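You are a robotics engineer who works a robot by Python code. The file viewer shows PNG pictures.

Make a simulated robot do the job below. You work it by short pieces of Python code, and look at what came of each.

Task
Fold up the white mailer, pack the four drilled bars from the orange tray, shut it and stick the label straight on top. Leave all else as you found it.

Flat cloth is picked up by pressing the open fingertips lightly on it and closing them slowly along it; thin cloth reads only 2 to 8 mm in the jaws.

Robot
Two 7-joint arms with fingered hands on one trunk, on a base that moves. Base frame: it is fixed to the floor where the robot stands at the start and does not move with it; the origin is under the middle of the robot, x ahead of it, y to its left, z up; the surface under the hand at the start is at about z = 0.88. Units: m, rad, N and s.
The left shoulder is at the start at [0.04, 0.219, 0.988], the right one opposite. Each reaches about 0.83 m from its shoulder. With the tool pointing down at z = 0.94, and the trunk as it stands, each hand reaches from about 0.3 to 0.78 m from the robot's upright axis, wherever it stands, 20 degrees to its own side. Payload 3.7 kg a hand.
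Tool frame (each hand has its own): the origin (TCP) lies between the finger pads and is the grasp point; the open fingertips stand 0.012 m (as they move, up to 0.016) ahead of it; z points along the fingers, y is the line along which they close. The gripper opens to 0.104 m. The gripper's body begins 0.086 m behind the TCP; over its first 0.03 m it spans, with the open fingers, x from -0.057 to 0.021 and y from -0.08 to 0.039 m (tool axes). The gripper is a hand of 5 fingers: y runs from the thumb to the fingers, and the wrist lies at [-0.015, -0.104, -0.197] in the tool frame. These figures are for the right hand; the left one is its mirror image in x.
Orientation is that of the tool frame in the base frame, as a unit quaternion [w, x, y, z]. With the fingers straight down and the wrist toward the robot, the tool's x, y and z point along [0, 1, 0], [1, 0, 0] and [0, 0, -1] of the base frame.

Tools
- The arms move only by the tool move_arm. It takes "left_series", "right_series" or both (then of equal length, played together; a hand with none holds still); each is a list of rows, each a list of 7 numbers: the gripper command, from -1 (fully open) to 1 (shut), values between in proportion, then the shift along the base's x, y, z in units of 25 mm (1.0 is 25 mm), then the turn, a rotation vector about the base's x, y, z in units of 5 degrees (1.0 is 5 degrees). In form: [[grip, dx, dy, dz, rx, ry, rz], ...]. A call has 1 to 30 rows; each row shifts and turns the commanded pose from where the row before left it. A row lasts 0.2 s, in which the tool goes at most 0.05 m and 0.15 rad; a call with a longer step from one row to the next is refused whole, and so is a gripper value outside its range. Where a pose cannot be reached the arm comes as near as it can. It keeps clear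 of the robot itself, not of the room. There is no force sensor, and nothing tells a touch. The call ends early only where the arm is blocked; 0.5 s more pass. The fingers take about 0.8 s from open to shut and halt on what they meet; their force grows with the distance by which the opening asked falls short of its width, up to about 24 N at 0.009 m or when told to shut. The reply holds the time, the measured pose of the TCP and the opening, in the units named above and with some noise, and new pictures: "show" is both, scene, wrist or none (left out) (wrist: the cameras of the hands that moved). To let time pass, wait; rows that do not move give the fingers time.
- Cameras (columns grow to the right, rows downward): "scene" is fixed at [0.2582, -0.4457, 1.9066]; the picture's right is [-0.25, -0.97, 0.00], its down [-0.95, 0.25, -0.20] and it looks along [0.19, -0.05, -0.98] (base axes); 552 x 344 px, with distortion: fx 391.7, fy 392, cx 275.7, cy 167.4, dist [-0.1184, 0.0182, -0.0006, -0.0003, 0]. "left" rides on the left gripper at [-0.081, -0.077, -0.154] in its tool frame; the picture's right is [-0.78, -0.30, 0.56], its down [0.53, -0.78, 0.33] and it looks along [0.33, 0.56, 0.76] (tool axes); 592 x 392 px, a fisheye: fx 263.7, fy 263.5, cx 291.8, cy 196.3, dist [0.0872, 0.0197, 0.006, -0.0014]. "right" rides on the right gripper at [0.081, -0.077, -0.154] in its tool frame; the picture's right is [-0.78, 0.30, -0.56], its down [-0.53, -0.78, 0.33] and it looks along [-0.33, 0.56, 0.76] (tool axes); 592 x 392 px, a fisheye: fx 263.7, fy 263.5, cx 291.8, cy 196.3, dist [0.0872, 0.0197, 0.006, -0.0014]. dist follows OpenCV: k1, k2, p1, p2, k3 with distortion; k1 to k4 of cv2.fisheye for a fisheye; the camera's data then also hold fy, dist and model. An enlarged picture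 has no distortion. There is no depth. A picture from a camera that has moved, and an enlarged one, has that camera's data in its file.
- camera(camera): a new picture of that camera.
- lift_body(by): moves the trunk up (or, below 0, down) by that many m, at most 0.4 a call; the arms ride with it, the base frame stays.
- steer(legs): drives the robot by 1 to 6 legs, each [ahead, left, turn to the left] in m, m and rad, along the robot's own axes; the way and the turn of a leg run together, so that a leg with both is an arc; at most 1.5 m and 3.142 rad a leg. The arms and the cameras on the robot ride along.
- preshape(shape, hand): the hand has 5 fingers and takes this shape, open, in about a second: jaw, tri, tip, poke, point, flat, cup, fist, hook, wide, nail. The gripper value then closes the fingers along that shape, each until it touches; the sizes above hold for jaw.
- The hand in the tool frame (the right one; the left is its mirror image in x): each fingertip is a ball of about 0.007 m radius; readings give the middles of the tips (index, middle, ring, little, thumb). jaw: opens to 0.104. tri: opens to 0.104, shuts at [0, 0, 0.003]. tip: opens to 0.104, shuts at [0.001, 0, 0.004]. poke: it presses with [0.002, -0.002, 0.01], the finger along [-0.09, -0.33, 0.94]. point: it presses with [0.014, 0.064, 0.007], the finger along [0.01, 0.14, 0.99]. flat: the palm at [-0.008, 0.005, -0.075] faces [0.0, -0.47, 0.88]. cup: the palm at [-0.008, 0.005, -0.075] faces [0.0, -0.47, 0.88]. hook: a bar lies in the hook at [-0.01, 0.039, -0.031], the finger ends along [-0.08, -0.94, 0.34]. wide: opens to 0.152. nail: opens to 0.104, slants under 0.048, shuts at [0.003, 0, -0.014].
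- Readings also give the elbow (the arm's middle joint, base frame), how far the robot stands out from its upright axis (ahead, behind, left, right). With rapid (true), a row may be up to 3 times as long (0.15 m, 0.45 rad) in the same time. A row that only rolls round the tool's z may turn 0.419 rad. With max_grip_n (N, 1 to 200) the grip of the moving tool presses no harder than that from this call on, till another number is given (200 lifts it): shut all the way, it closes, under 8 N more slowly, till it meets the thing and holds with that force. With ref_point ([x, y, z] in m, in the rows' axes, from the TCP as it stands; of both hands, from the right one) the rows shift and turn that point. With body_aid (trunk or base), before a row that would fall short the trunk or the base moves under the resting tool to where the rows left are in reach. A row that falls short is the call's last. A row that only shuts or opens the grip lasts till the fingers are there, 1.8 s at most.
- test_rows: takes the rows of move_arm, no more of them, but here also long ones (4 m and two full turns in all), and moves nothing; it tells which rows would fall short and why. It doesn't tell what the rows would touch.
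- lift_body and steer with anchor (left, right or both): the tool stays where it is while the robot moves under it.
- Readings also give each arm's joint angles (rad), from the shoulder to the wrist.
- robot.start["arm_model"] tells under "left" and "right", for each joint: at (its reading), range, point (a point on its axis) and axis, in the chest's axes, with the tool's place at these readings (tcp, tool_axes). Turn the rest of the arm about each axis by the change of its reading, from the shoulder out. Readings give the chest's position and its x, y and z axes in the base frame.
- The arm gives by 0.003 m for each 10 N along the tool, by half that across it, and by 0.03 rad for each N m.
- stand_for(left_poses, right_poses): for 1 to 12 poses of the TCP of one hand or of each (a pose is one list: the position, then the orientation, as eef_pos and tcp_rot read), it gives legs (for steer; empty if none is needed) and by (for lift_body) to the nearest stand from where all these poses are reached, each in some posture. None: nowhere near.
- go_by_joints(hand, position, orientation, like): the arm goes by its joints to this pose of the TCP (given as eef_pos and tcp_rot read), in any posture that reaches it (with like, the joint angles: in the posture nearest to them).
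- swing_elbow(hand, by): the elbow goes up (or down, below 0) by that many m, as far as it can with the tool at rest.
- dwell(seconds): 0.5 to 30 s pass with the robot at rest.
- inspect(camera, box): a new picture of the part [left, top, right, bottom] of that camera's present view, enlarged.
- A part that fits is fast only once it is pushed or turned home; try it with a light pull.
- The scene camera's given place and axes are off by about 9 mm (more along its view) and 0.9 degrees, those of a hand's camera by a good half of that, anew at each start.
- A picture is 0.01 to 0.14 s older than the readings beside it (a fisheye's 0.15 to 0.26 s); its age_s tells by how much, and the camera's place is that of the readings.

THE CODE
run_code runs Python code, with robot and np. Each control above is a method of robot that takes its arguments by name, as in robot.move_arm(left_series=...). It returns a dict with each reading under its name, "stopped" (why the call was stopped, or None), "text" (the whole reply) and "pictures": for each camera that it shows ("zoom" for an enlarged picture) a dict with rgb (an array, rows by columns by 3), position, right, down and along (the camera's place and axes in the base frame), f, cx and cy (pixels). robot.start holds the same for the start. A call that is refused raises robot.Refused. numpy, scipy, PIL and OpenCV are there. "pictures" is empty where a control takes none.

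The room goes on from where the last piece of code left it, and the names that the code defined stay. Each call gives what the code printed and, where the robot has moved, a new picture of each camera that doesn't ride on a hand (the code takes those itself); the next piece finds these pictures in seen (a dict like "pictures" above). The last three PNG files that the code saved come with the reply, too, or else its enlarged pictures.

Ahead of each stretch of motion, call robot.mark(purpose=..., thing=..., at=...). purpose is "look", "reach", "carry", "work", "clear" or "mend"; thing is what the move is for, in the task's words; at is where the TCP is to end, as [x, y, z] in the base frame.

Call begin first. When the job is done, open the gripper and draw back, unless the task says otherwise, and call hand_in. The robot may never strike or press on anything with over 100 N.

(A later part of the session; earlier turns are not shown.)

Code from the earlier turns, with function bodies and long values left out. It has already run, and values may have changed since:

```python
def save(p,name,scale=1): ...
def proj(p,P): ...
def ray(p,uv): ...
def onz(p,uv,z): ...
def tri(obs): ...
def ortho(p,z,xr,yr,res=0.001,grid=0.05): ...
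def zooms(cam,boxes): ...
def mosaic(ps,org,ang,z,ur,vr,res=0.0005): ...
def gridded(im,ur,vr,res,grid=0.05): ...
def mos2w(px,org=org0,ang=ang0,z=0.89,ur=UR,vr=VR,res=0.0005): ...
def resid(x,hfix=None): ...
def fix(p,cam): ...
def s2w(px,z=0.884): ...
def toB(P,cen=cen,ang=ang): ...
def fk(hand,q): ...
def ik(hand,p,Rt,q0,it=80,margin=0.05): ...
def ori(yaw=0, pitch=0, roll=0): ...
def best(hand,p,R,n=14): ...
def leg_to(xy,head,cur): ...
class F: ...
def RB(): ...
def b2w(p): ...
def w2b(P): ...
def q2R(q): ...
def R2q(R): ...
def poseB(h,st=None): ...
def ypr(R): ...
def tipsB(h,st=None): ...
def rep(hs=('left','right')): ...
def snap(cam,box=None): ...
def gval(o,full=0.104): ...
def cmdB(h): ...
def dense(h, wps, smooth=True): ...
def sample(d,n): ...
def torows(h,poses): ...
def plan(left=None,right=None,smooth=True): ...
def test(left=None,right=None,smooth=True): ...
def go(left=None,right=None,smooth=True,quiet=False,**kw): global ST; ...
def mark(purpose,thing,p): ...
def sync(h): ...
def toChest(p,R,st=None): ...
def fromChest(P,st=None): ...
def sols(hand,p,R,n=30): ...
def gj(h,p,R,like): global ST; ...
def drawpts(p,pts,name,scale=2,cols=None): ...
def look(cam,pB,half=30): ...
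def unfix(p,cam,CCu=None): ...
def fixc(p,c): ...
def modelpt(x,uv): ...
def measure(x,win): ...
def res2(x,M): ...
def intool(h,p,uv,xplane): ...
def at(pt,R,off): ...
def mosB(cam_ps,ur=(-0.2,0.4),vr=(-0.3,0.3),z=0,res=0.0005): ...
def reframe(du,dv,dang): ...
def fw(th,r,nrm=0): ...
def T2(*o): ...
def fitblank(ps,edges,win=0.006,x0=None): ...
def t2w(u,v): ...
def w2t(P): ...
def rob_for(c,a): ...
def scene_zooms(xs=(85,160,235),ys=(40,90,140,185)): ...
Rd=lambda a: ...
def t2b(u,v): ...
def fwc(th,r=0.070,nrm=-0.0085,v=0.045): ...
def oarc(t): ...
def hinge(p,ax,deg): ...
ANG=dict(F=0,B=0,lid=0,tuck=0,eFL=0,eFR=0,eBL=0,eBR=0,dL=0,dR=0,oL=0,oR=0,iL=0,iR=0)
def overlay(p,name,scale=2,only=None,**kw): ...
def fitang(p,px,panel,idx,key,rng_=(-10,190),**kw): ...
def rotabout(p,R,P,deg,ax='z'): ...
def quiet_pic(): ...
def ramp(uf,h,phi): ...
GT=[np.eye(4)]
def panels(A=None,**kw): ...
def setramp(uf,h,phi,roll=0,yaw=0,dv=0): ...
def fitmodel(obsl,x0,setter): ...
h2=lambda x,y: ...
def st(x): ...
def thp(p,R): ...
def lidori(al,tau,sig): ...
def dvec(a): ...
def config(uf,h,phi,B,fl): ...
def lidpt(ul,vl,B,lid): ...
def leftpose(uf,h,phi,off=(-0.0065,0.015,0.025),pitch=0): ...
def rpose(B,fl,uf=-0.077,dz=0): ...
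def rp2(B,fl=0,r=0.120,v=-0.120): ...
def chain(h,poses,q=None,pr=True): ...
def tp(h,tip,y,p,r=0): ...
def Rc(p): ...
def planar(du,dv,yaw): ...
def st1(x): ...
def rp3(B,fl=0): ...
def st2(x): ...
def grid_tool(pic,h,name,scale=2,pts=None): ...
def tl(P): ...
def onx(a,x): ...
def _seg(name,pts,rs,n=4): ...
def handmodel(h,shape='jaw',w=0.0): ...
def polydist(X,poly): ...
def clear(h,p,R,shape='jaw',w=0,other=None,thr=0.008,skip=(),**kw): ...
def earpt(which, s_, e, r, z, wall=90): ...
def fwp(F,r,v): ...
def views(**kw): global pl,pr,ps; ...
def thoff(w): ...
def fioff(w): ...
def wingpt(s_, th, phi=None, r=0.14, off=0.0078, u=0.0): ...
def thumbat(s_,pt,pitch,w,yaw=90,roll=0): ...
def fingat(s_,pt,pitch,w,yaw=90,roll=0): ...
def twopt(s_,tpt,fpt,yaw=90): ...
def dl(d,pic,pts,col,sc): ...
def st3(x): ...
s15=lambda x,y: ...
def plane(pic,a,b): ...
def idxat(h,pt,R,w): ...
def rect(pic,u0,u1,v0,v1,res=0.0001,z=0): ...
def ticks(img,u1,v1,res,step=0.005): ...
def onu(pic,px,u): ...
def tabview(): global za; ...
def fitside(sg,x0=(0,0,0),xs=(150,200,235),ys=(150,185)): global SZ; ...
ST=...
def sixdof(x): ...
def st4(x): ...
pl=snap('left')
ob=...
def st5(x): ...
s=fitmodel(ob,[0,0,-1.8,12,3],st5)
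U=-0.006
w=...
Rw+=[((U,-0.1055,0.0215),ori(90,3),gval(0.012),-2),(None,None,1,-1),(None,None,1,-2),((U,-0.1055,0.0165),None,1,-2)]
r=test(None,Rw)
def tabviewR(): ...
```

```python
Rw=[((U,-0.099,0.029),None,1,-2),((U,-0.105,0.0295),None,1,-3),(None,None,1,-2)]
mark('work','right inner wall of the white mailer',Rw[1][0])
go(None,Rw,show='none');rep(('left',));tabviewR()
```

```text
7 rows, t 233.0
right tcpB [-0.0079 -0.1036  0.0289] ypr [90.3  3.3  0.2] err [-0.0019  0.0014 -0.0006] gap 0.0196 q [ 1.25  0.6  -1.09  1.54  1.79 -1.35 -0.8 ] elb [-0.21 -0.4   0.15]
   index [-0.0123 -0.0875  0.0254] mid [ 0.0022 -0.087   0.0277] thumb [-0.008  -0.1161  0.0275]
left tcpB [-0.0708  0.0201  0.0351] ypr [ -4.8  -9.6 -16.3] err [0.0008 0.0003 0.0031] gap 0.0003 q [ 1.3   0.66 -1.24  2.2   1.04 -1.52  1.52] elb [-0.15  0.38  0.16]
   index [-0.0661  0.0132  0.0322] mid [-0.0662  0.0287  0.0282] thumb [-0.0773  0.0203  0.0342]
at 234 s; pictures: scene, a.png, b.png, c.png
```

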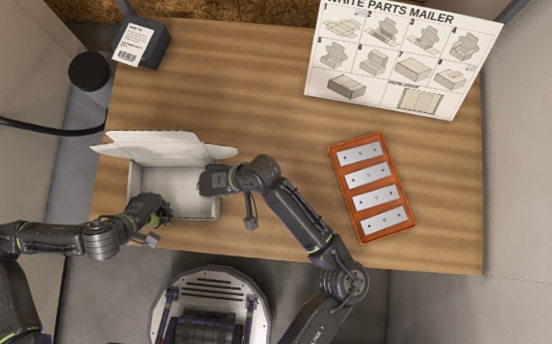

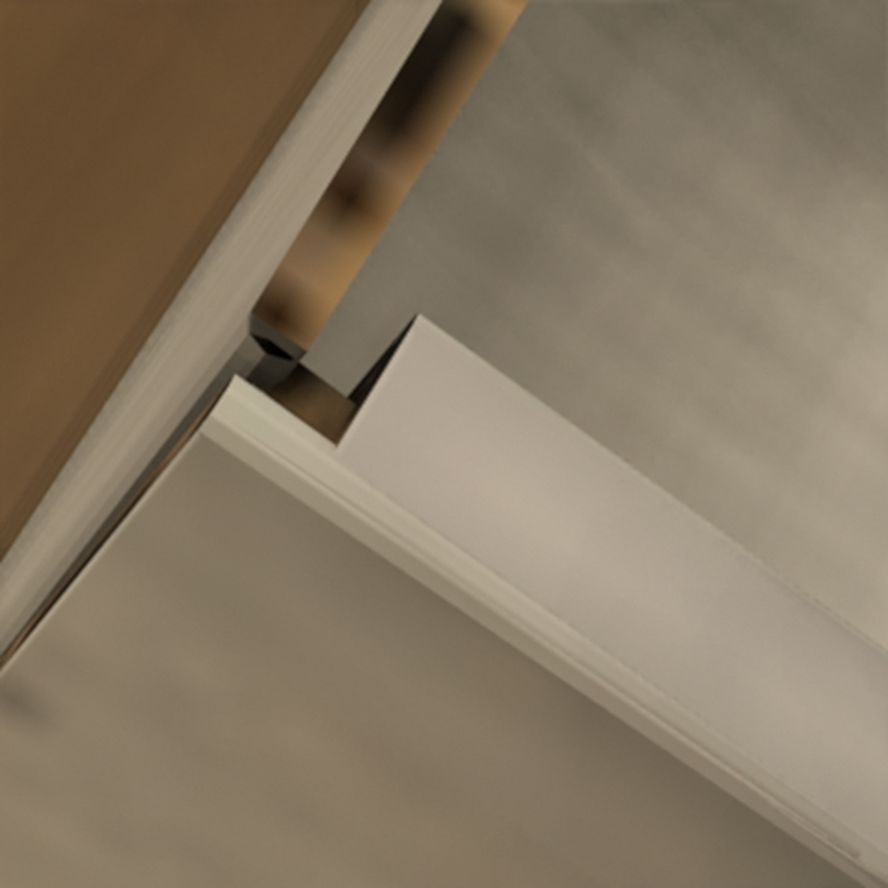

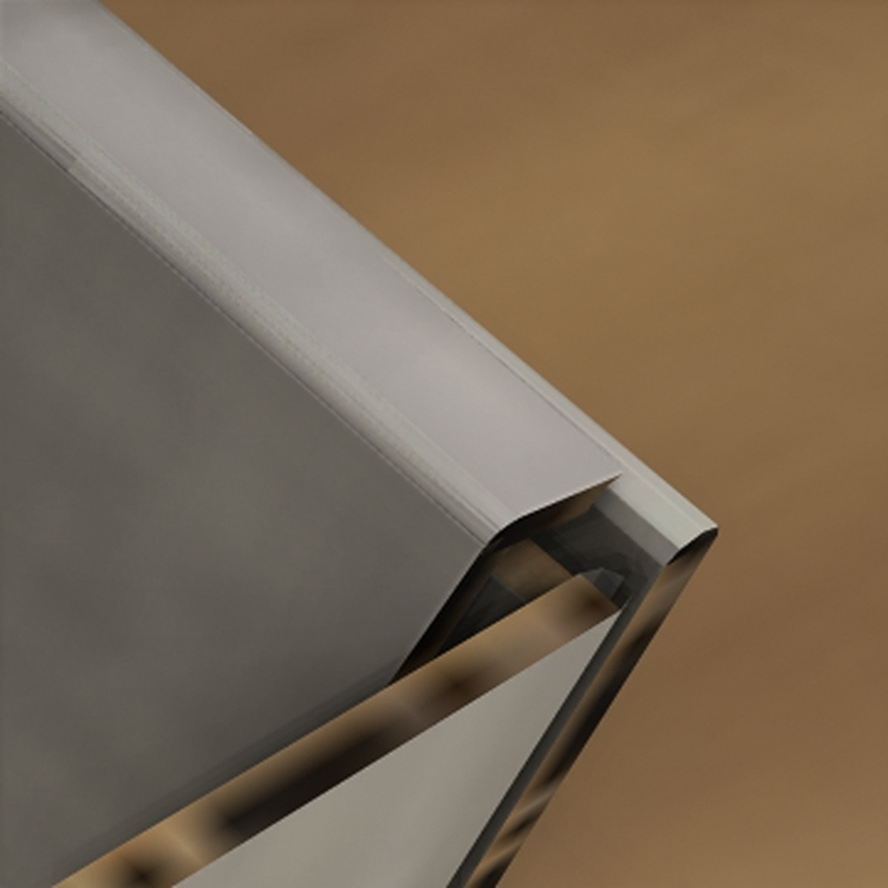

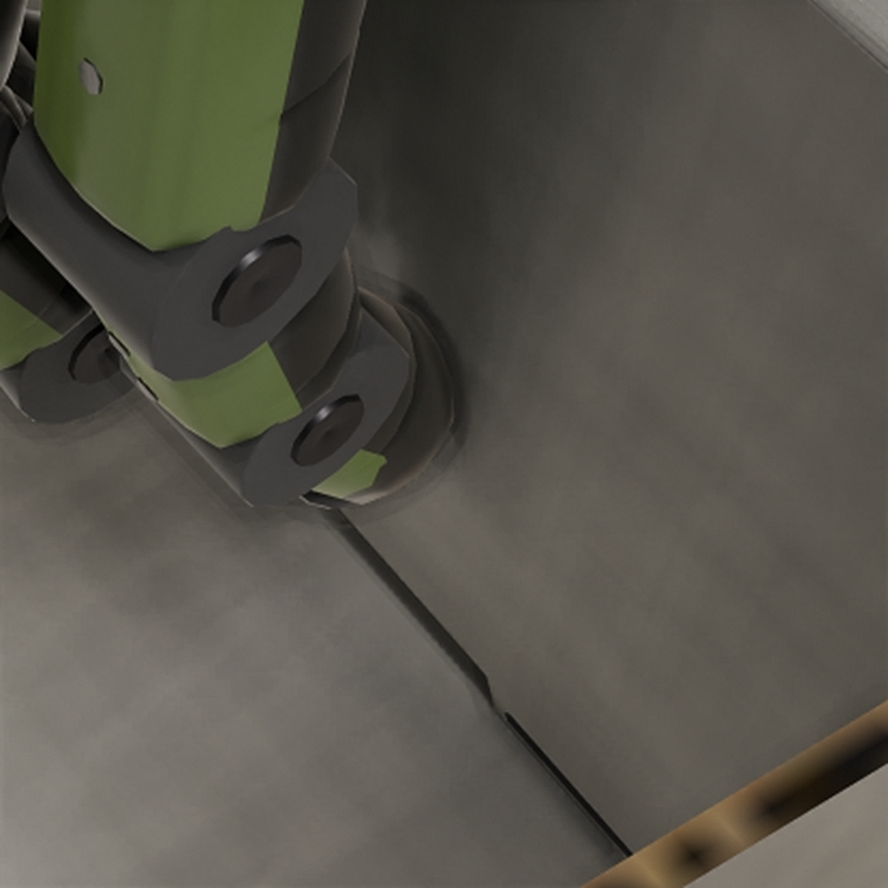

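```python
rep()
```

```text
left tcpB [-0.0708  0.0201  0.0351] ypr [ -4.8  -9.6 -16.3] err [0.0008 0.0003 0.0031] gap 0.0003 q [ 1.3   0.66 -1.24  2.2   1.04 -1.52  1.52] elb [-0.15  0.38  0.16]
   index [-0.0661  0.0132  0.0322] mid [-0.0662  0.0287  0.0282] thumb [-0.0773  0.0203  0.0342]
right tcpB [-0.0079 -0.1036  0.0289] ypr [90.3  3.3  0.2] err [-0.0019  0.0014 -0.0006] gap 0.0196 q [ 1.25  0.6  -1.09  1.54  1.79 -1.35 -0.8 ] elb [-0.21 -0.4   0.15]
   index [-0.0123 -0.0875  0.0254] mid [ 0.0022 -0.087   0.0277] thumb [-0.008  -0.1161  0.0275]
at 234 s; pictures: none, as the robot has not moved
```

```python
print(ANG)
views(oR=90,iR=170)
```

```text
{'F': 90, 'B': 87, 'lid': -1, 'tuck': 0, 'eFL': 90, 'eFR': 90, 'eBL': 90, 'eBR': 88, 'dL': 0, 'dR': 0, 'oL': 90, 'oR': 0, 'iL': 180, 'iR': 0}
at 234 s; pictures: l0.png, r0.png, s0.png
```

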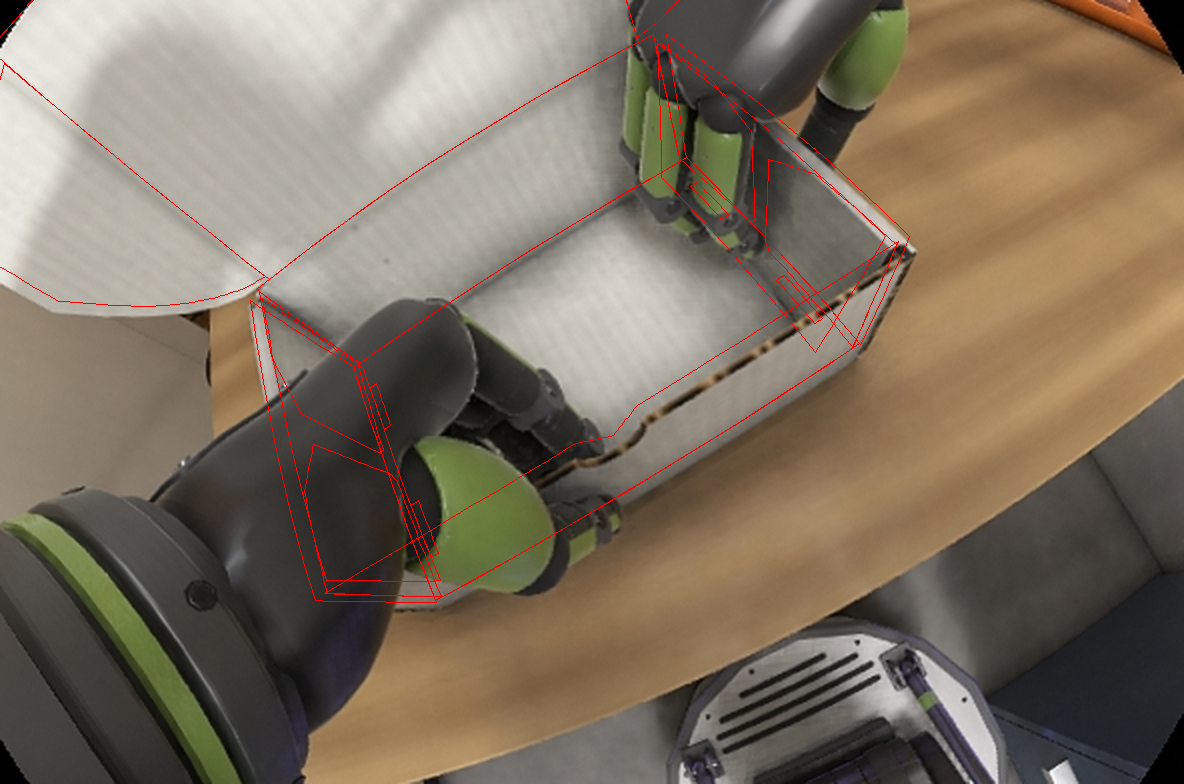

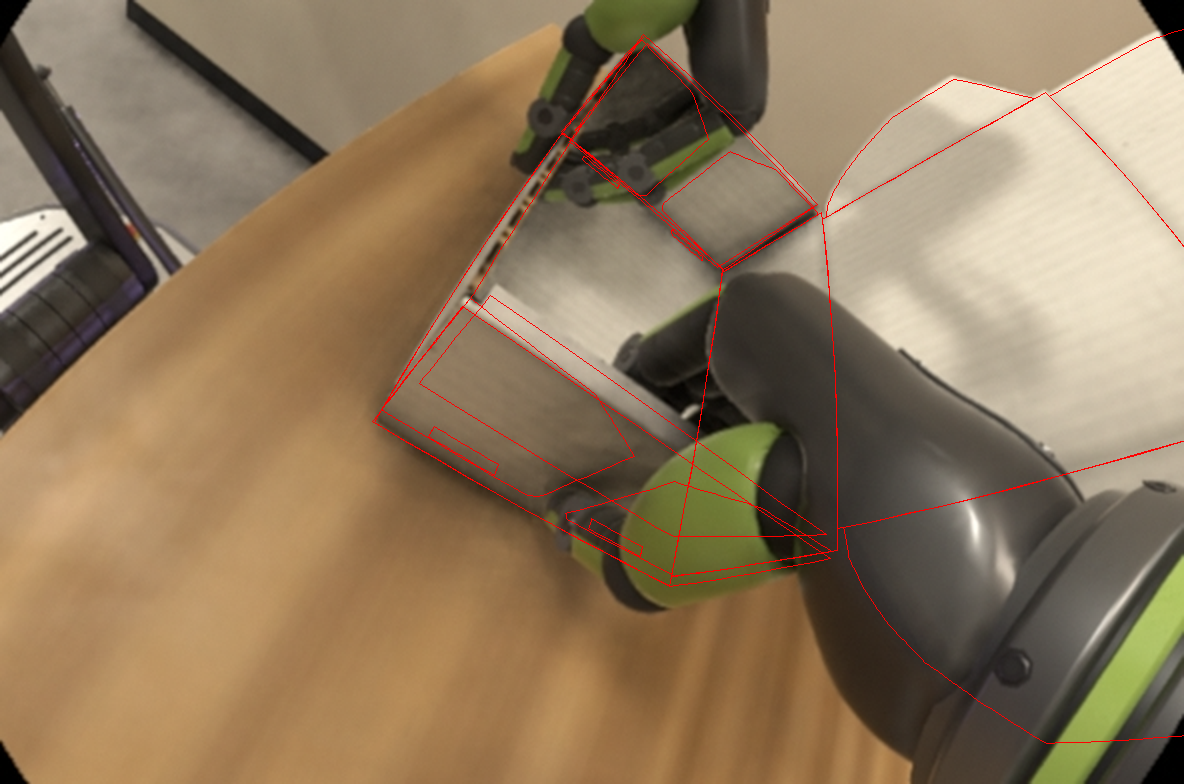

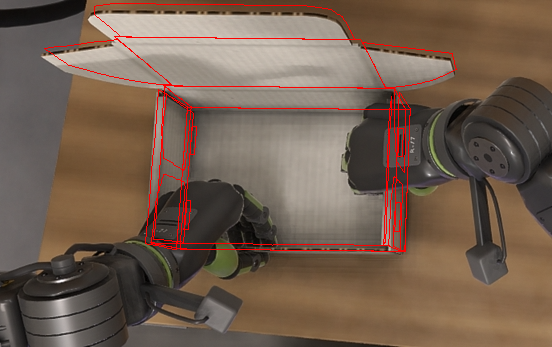

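```python
tabviewR()
print([k for k in ST.keys()])
print(np.array(ST['right_fingertips']).round(4))
print(cmdB('right')[0],cmdB('left')[0])
```

```text
['stopped', 'text', 'clock', 'left_eef_pos', 'left_tcp_rot', 'left_finger_gap', 'left_shape', 'left_fingertips', 'left_joint angles', 'left_elbow', 'right_eef_pos', 'right_tcp_rot', 'right_finger_gap', 'right_shape', 'right_fingertips', 'right_joint angles', 'right_elbow', "right joints allow a turn about the tool's z of", 'trunk travel left (down, up)', 'robot x, y, heading', 'stands out', 'chest position', 'chest axes', 'pictures']
[[ 0.0043  0.0159  0.0044]
 [-0.0102  0.0164  0.0021]
 [-0.0281  0.0168 -0.0006]
 [-0.0423  0.0163 -0.0125]
 [ 0.0001 -0.0126  0.0007]]
[-0.006  -0.105   0.0295] [-0.0715  0.0199  0.032 ]
at 234 s; pictures: a.png, b.png, c.png
```

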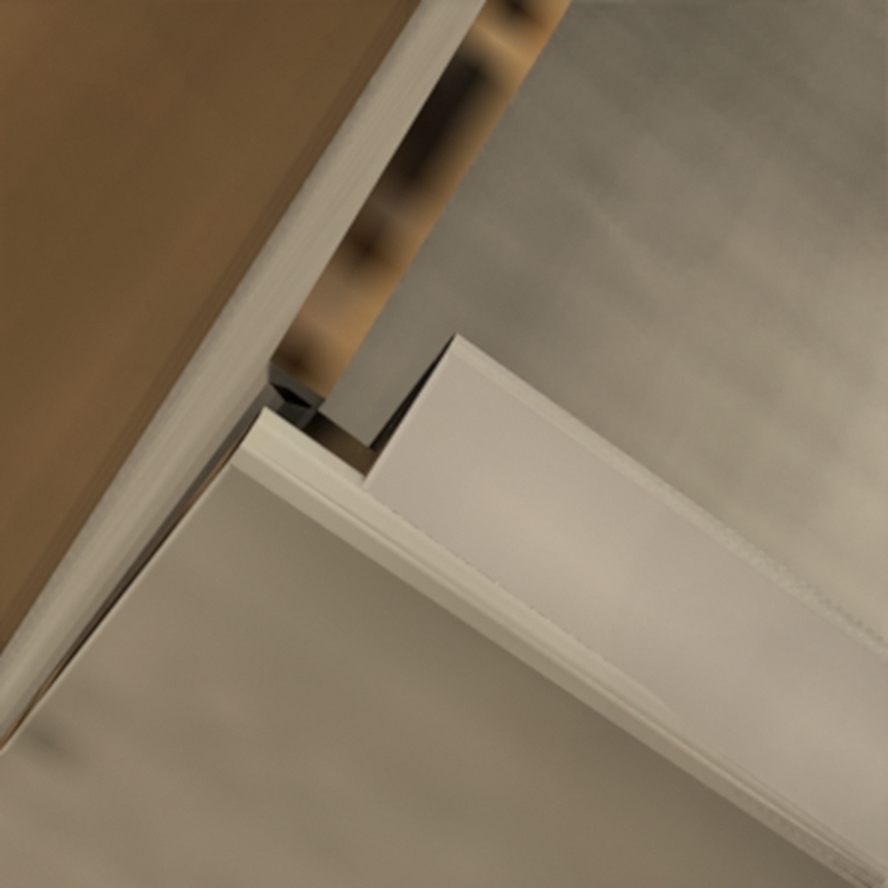

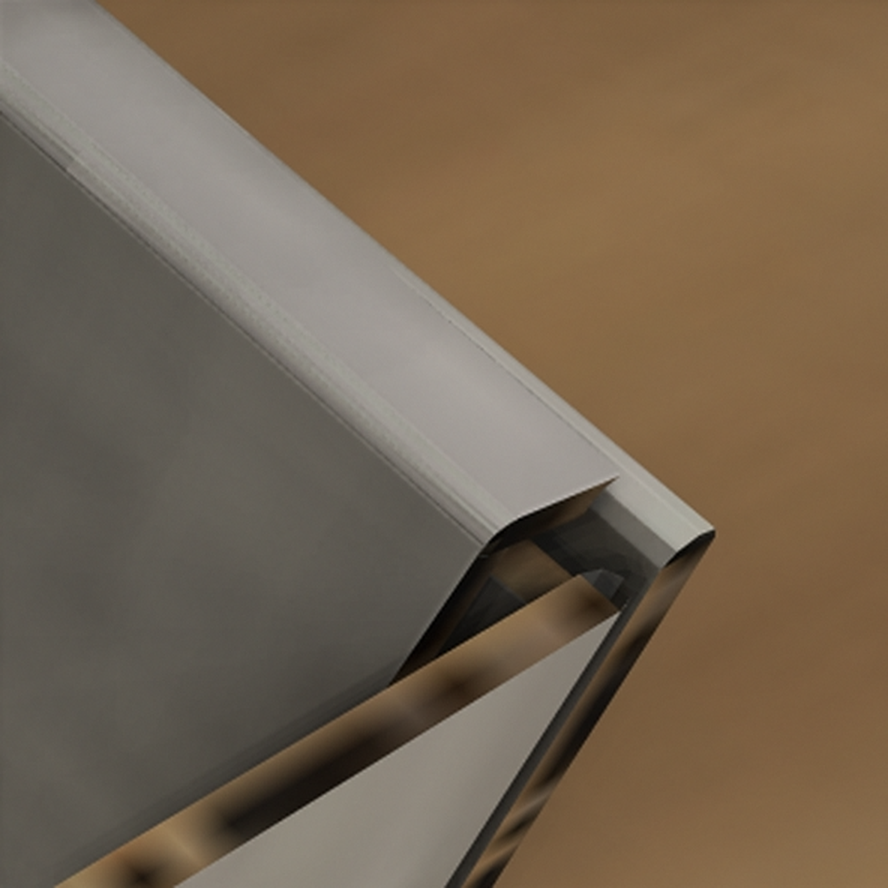

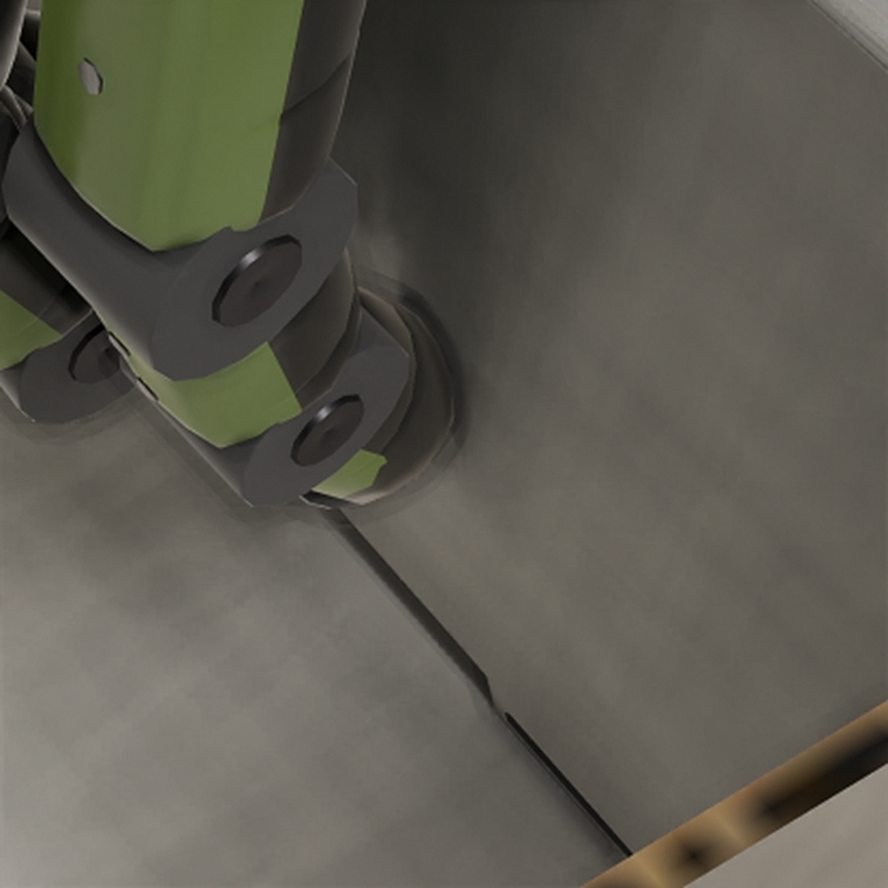

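```python
p,R,g=cmdB('right')
th=tipsB('right')[4]
R2=ori(90,8);off=R.T@(th-p)
p2=at(th+[0,0,0.0015],R2,off)
print(p2)
mark('work','right inner wall of the mailer (tabs to the slots)',p2)
go(None,[(p2,R2,1,-2),(p2,R2,1,-2)])
tabviewR()
```

```text
[-0.006  -0.1052  0.032 ]
4 rows, t 234.7
right tcpB [-0.0054 -0.1044  0.0321] ypr [90.1  7.7  0.2] err [0.0006 0.0009 0.0001] gap 0.0116 q [ 1.21  0.63 -1.04  1.54  1.84 -1.33 -0.86] elb [-0.22 -0.4   0.14]
   index [-0.0108 -0.0932  0.0303] mid [ 0.0057 -0.092   0.0316] thumb [-0.0047 -0.1119  0.0309]
at 235 s; pictures: scene, a.png, b.png, c.png
```

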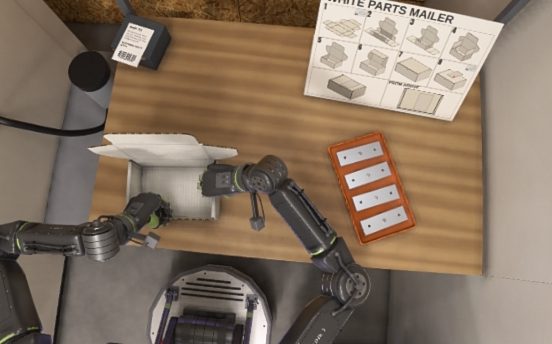

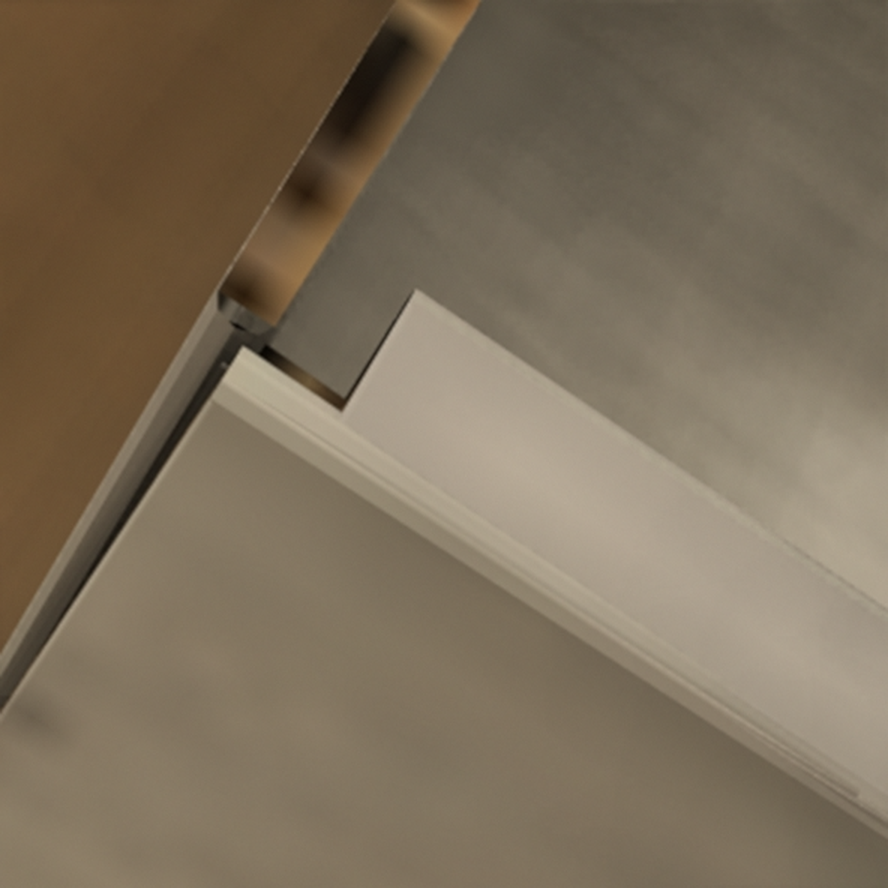

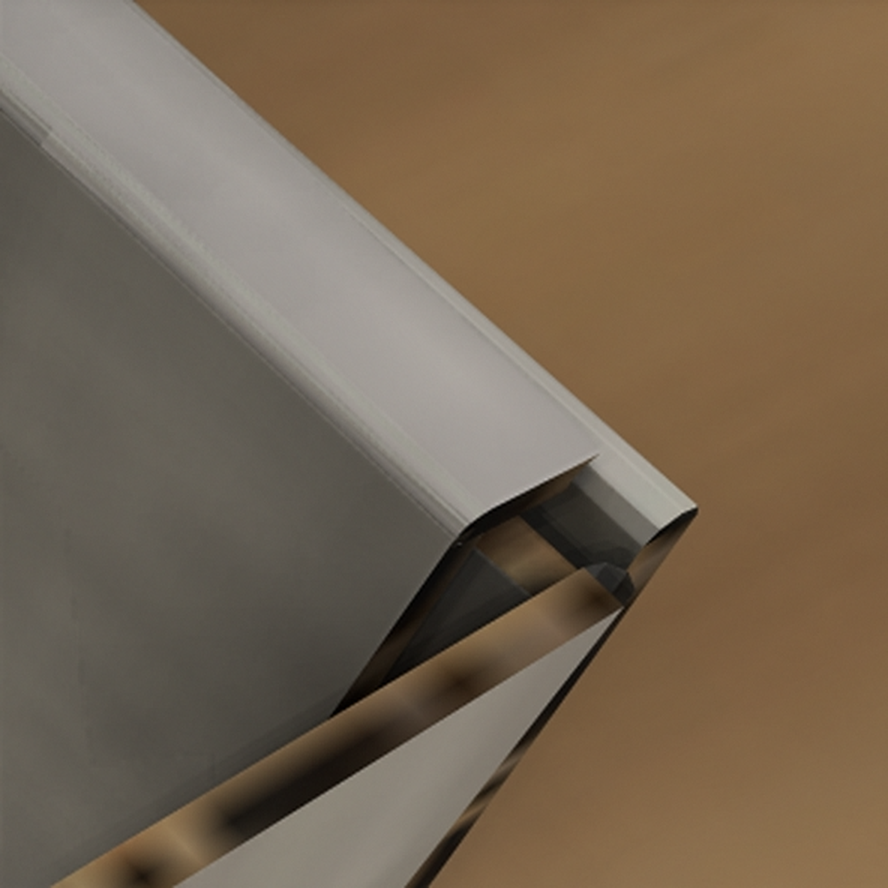

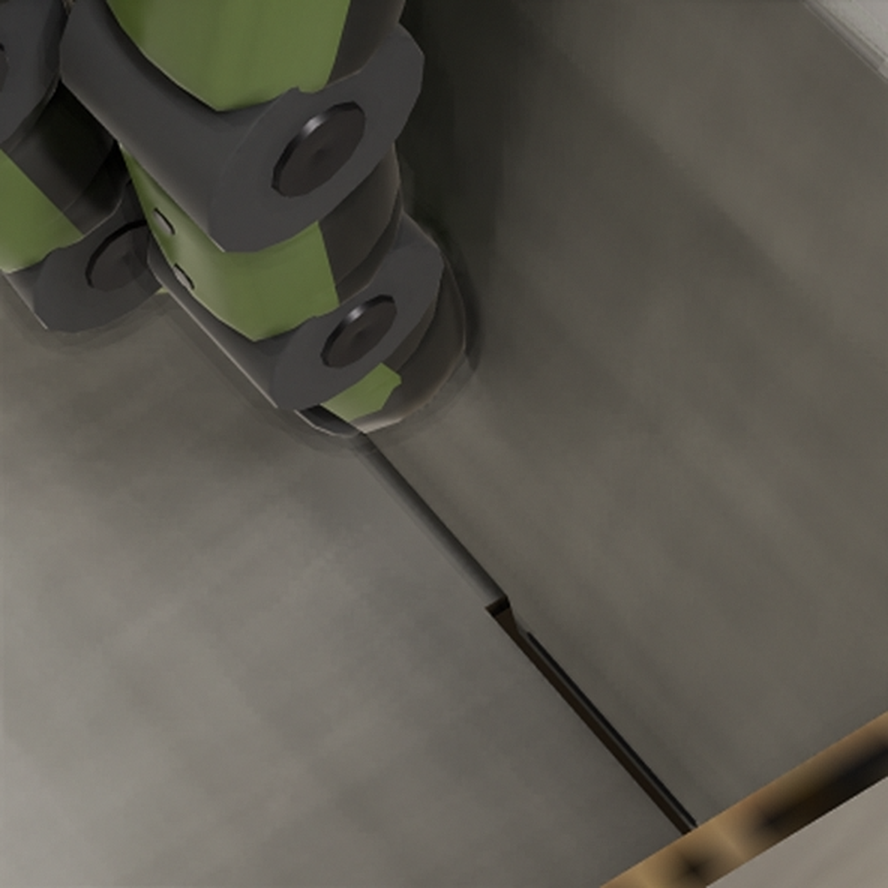

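```python
p,R,g=cmdB('right')
th=tipsB('right')[4]
R2=ori(90,-1);off=R.T@(th-p)
p2=at(th+[0,0,-0.003],R2,off)
print(p2)
mark('work','right inner wall of the mailer (tabs into the slots)',p2)
go(None,[(p,R,1,-1),(p2,R2,1,-3),(p2,R2,1,-1)])
tabviewR()
```

```text
[-0.006  -0.1051  0.0279]
5 rows, t 235.9
right tcpB [-0.0057 -0.104   0.0293] ypr [90.  -0.9  0.1] err [0.0003 0.0011 0.0014] gap 0.0115 q [ 1.29  0.58 -1.13  1.54  1.76 -1.38 -0.77] elb [-0.21 -0.39  0.16]
   index [-0.011  -0.0933  0.0258] mid [ 0.0051 -0.0932  0.0268] thumb [-0.005  -0.1116  0.0292]
at 236 s; pictures: scene, a.png, b.png, c.png
```

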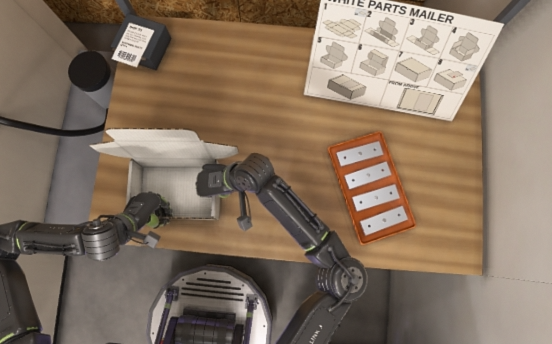

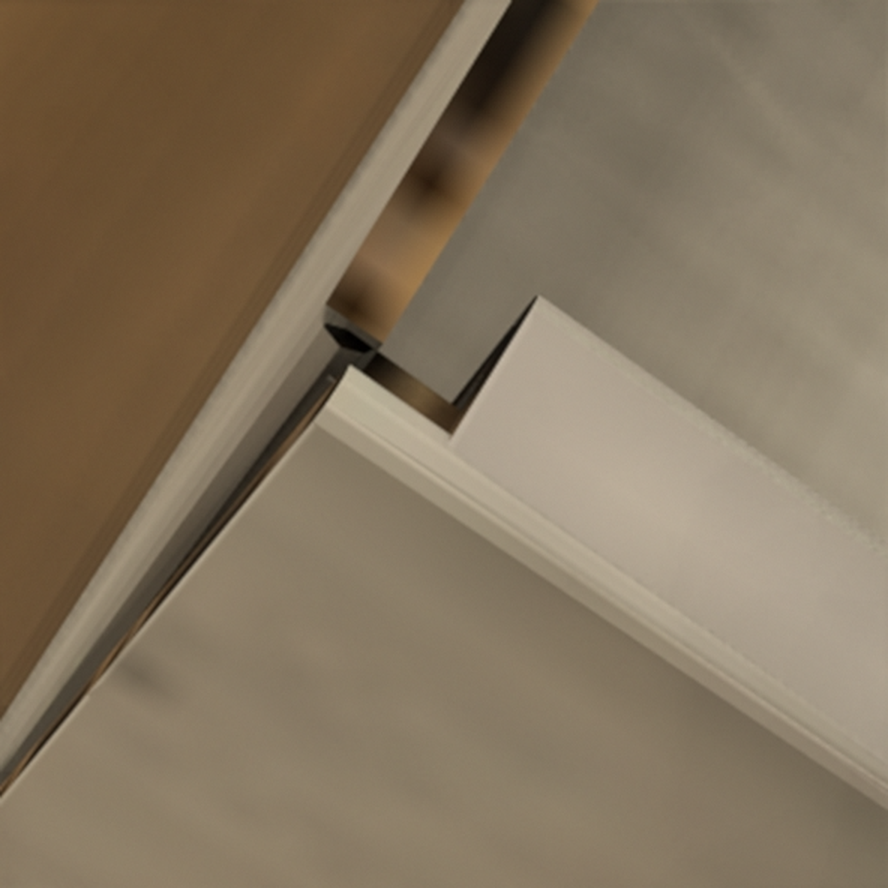

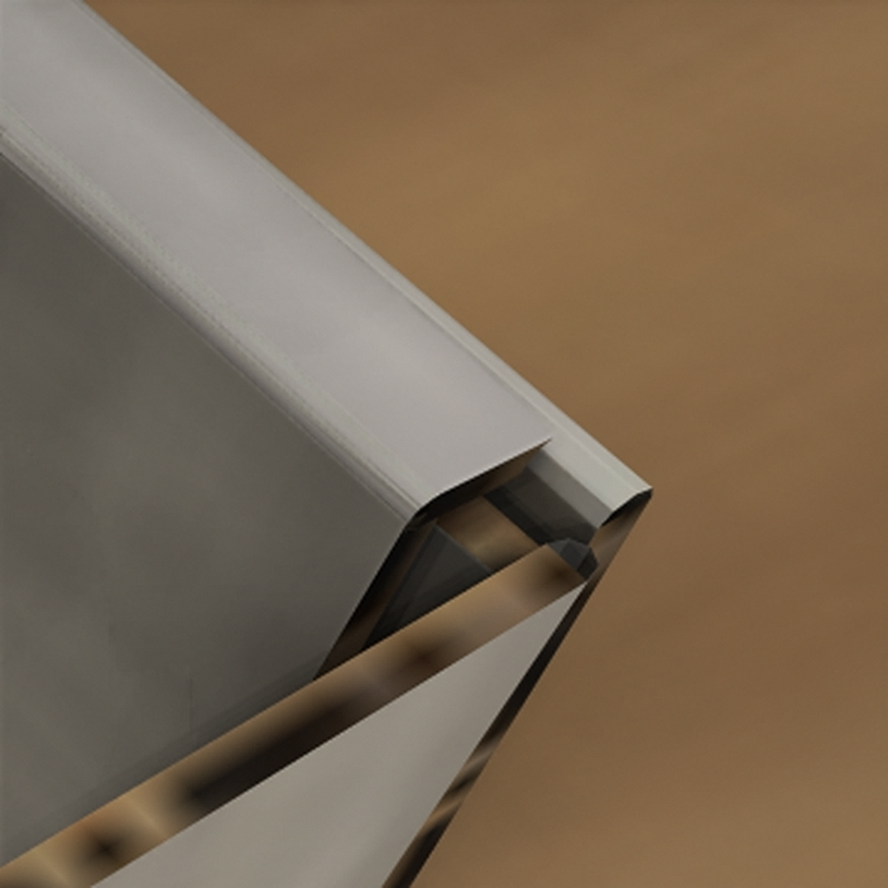

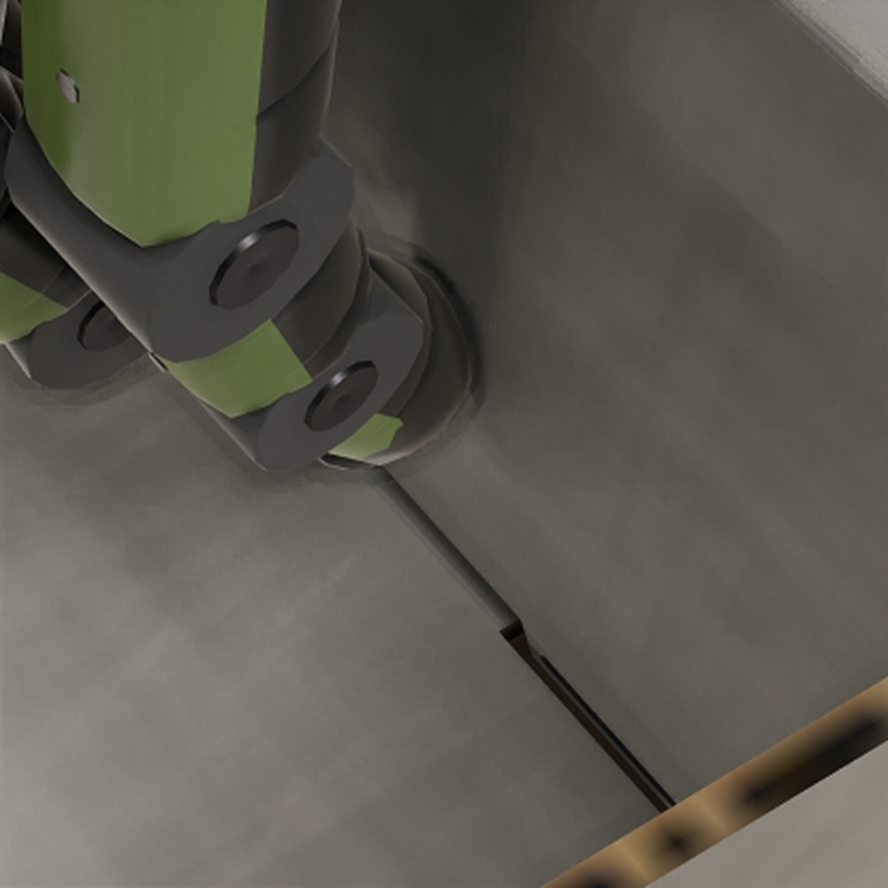

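```python
z=look('left',(-0.03,-0.1,0.0),12);save(z,'a.png',1.5)
z=look('right',(0.02,0.1,0.0),25);save(z,'b.png',1.5)
z=look('scene',(0.0,0.1,0.02),25);save(z,'c.png',1.5)
print(panels()['sR1'] if 'sR1' in panels() else list(panels().keys()))
```

```text
['base', 'F', 'B', 'lid', 'tuck', 'eFL', 'eBL', 'dL', 'oL', 'iL', 's0L', 's1L', 'eFR', 'eBR', 'dR', 'oR', 'iR', 's0R', 's1R']
at 236 s; pictures: a.png, b.png, c.png
```

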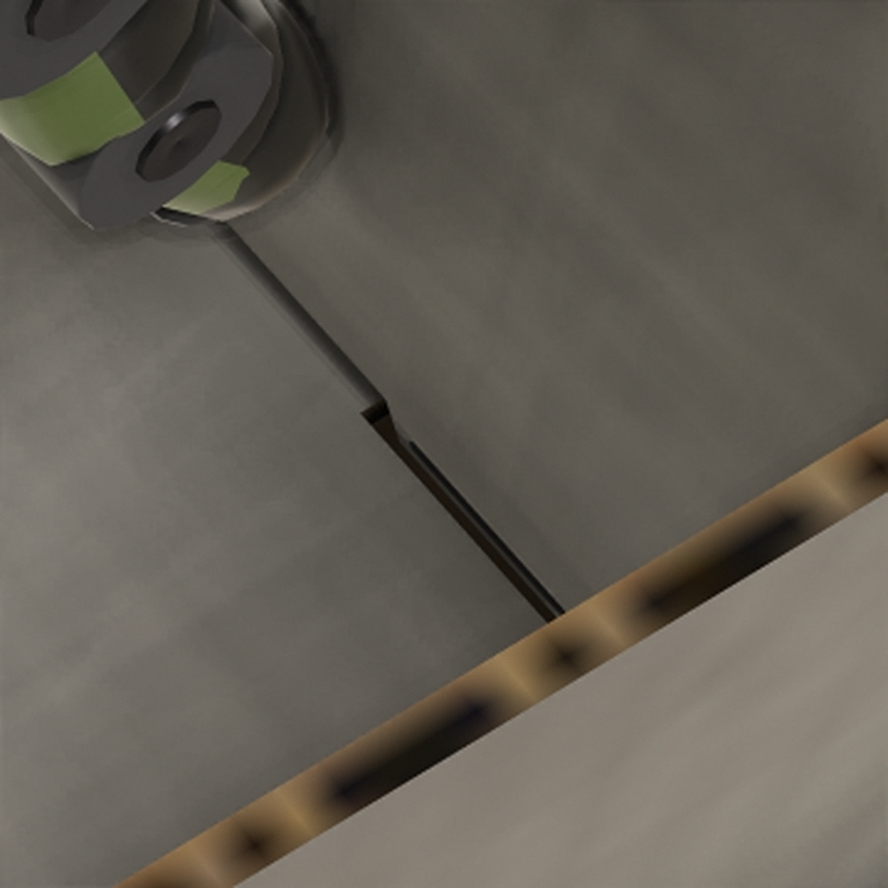

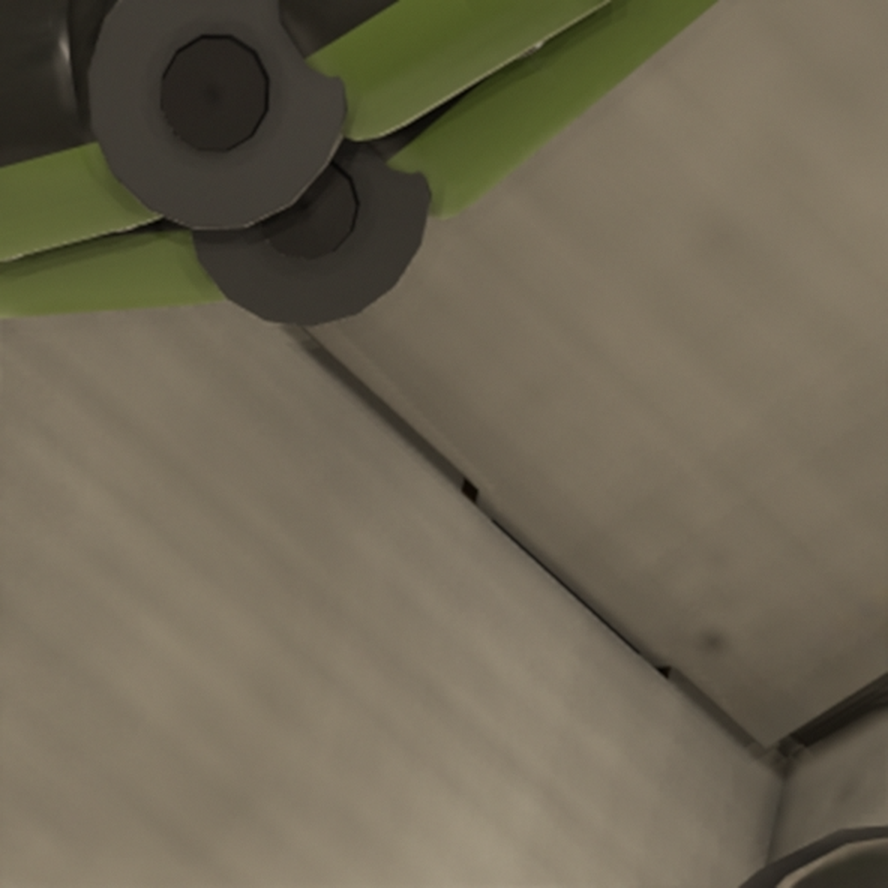

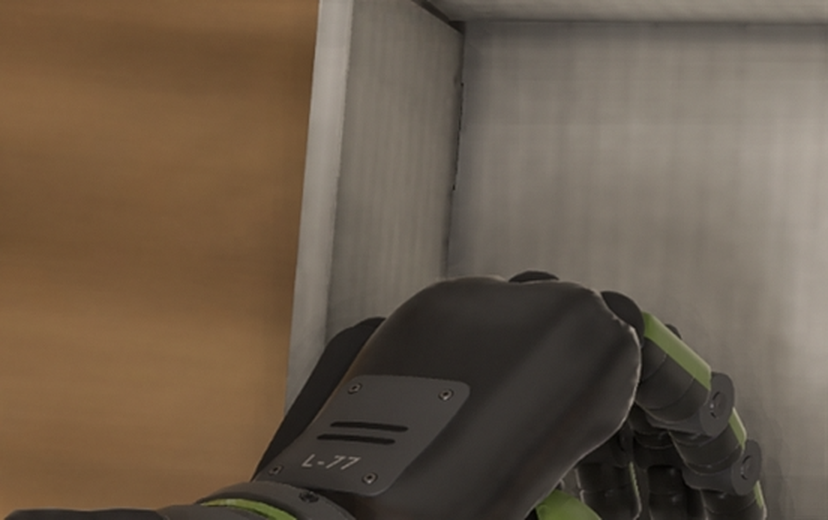

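```python
za=look('right',(-0.064,-0.103,0.077),22);save(za,'a.png',1.5)
zb=look('left',(-0.066,-0.103,0.077),18);save(zb,'b.png',1.5)
print(za['f'],zb['f'],za['rgb'].shape)
```

```text
2208.4 2208.4 (592, 592, 3)
at 236 s; pictures: a.png, b.png
```

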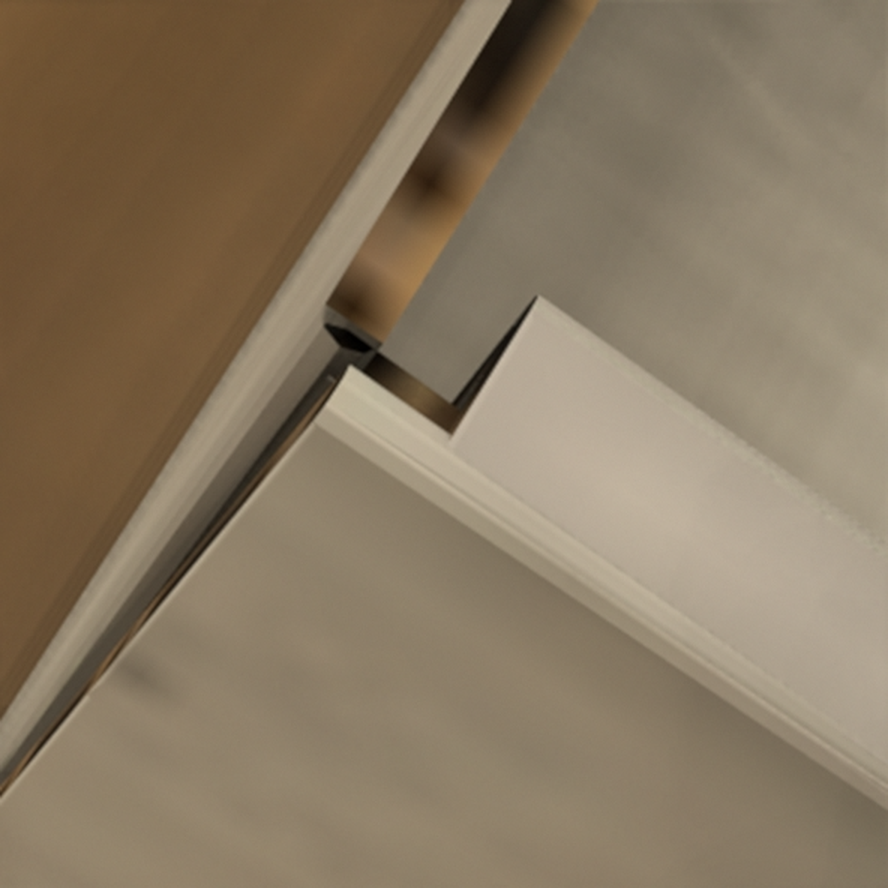

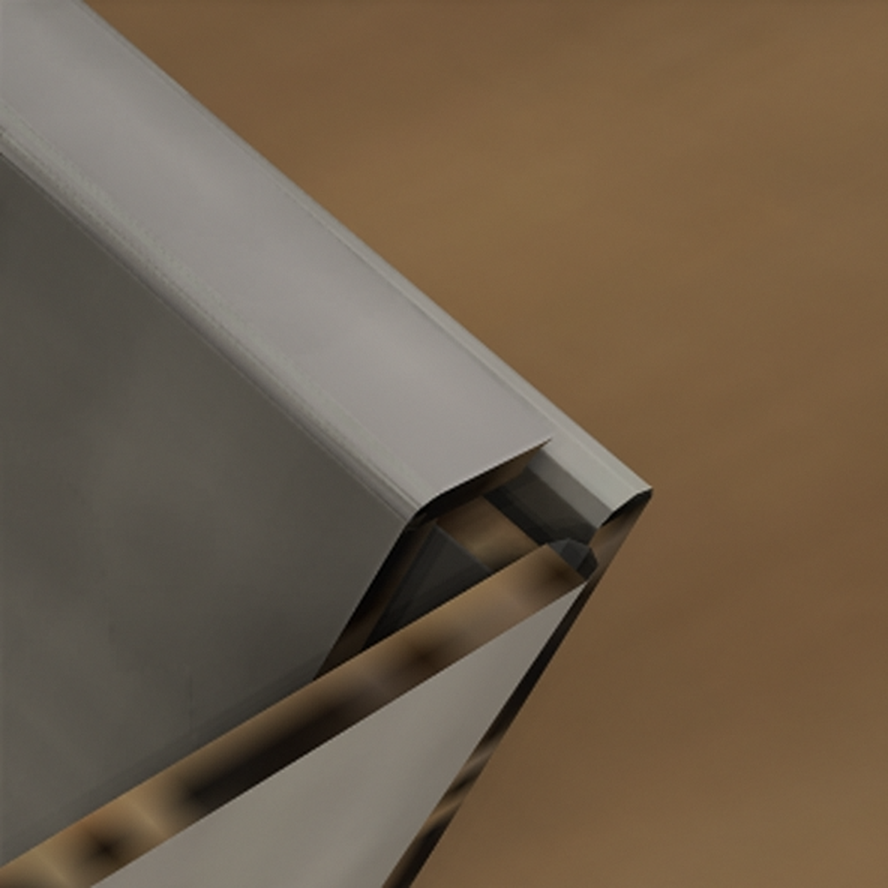

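```python
X1,e1=tri([(za,s15(450,438)),(zb,s15(551,438))]);print(w2b(X1),e1)
u0=w2b(X1)[0]
a=onu(zb,s15(551,438),u0);b=onu(zb,s15(434,497),u0);print(a,b,np.degrees(np.arctan2((b-a)[2],(b-a)[1])))
a=onu(zb,s15(546,545),u0-0.004);b=onu(zb,s15(0,870),u0-0.004);print(a,b,np.degrees(np.arctan2((b-a)[2],(b-a)[1])))
print(w2b(zb['position']))
```

```text
[-0.067  -0.1049  0.0796] [np.float64(0.0019315381190717852), np.float64(0.0019315381190717366)]
[-0.067  -0.1087  0.0744] [-0.067  -0.1023  0.0757] 11.609840827971258
[-0.071  -0.1052  0.0739] [-0.071  -0.0775  0.0747] 1.7572099706387025
[-0.1219 -0.0064  0.2174]
at 236 s; pictures: none, as the robot has not moved
```

```python
p,R,g=cmdB('right')
R2=ori(90,-5)
p2=p+[0,0,-0.002]
mark('work','right inner wall of the mailer (press home, check the tabs hold)',p2)
p3=p+[0,0.001,0.0005]
go(None,[(p2,R2,1,-2),(p2,R2,1,-1),(p3,R2,gval(0.019),-2),(p3,R2,gval(0.019),-2)])
tabviewR()
```

```text
7 rows, t 238.4
right tcpB [-0.0063 -0.1034  0.0288] ypr [90.  -4.8  0.3] err [-0.0003  0.0007  0.0004] gap 0.0192 q [ 1.32  0.56 -1.16  1.54  1.72 -1.41 -0.73] elb [-0.2  -0.39  0.16]
   index [-0.0109 -0.0901  0.0244] mid [ 0.0048 -0.0915  0.0251] thumb [-0.0053 -0.1152  0.0292]
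at 238 s; pictures: scene, a.png, b.png, c.png
```

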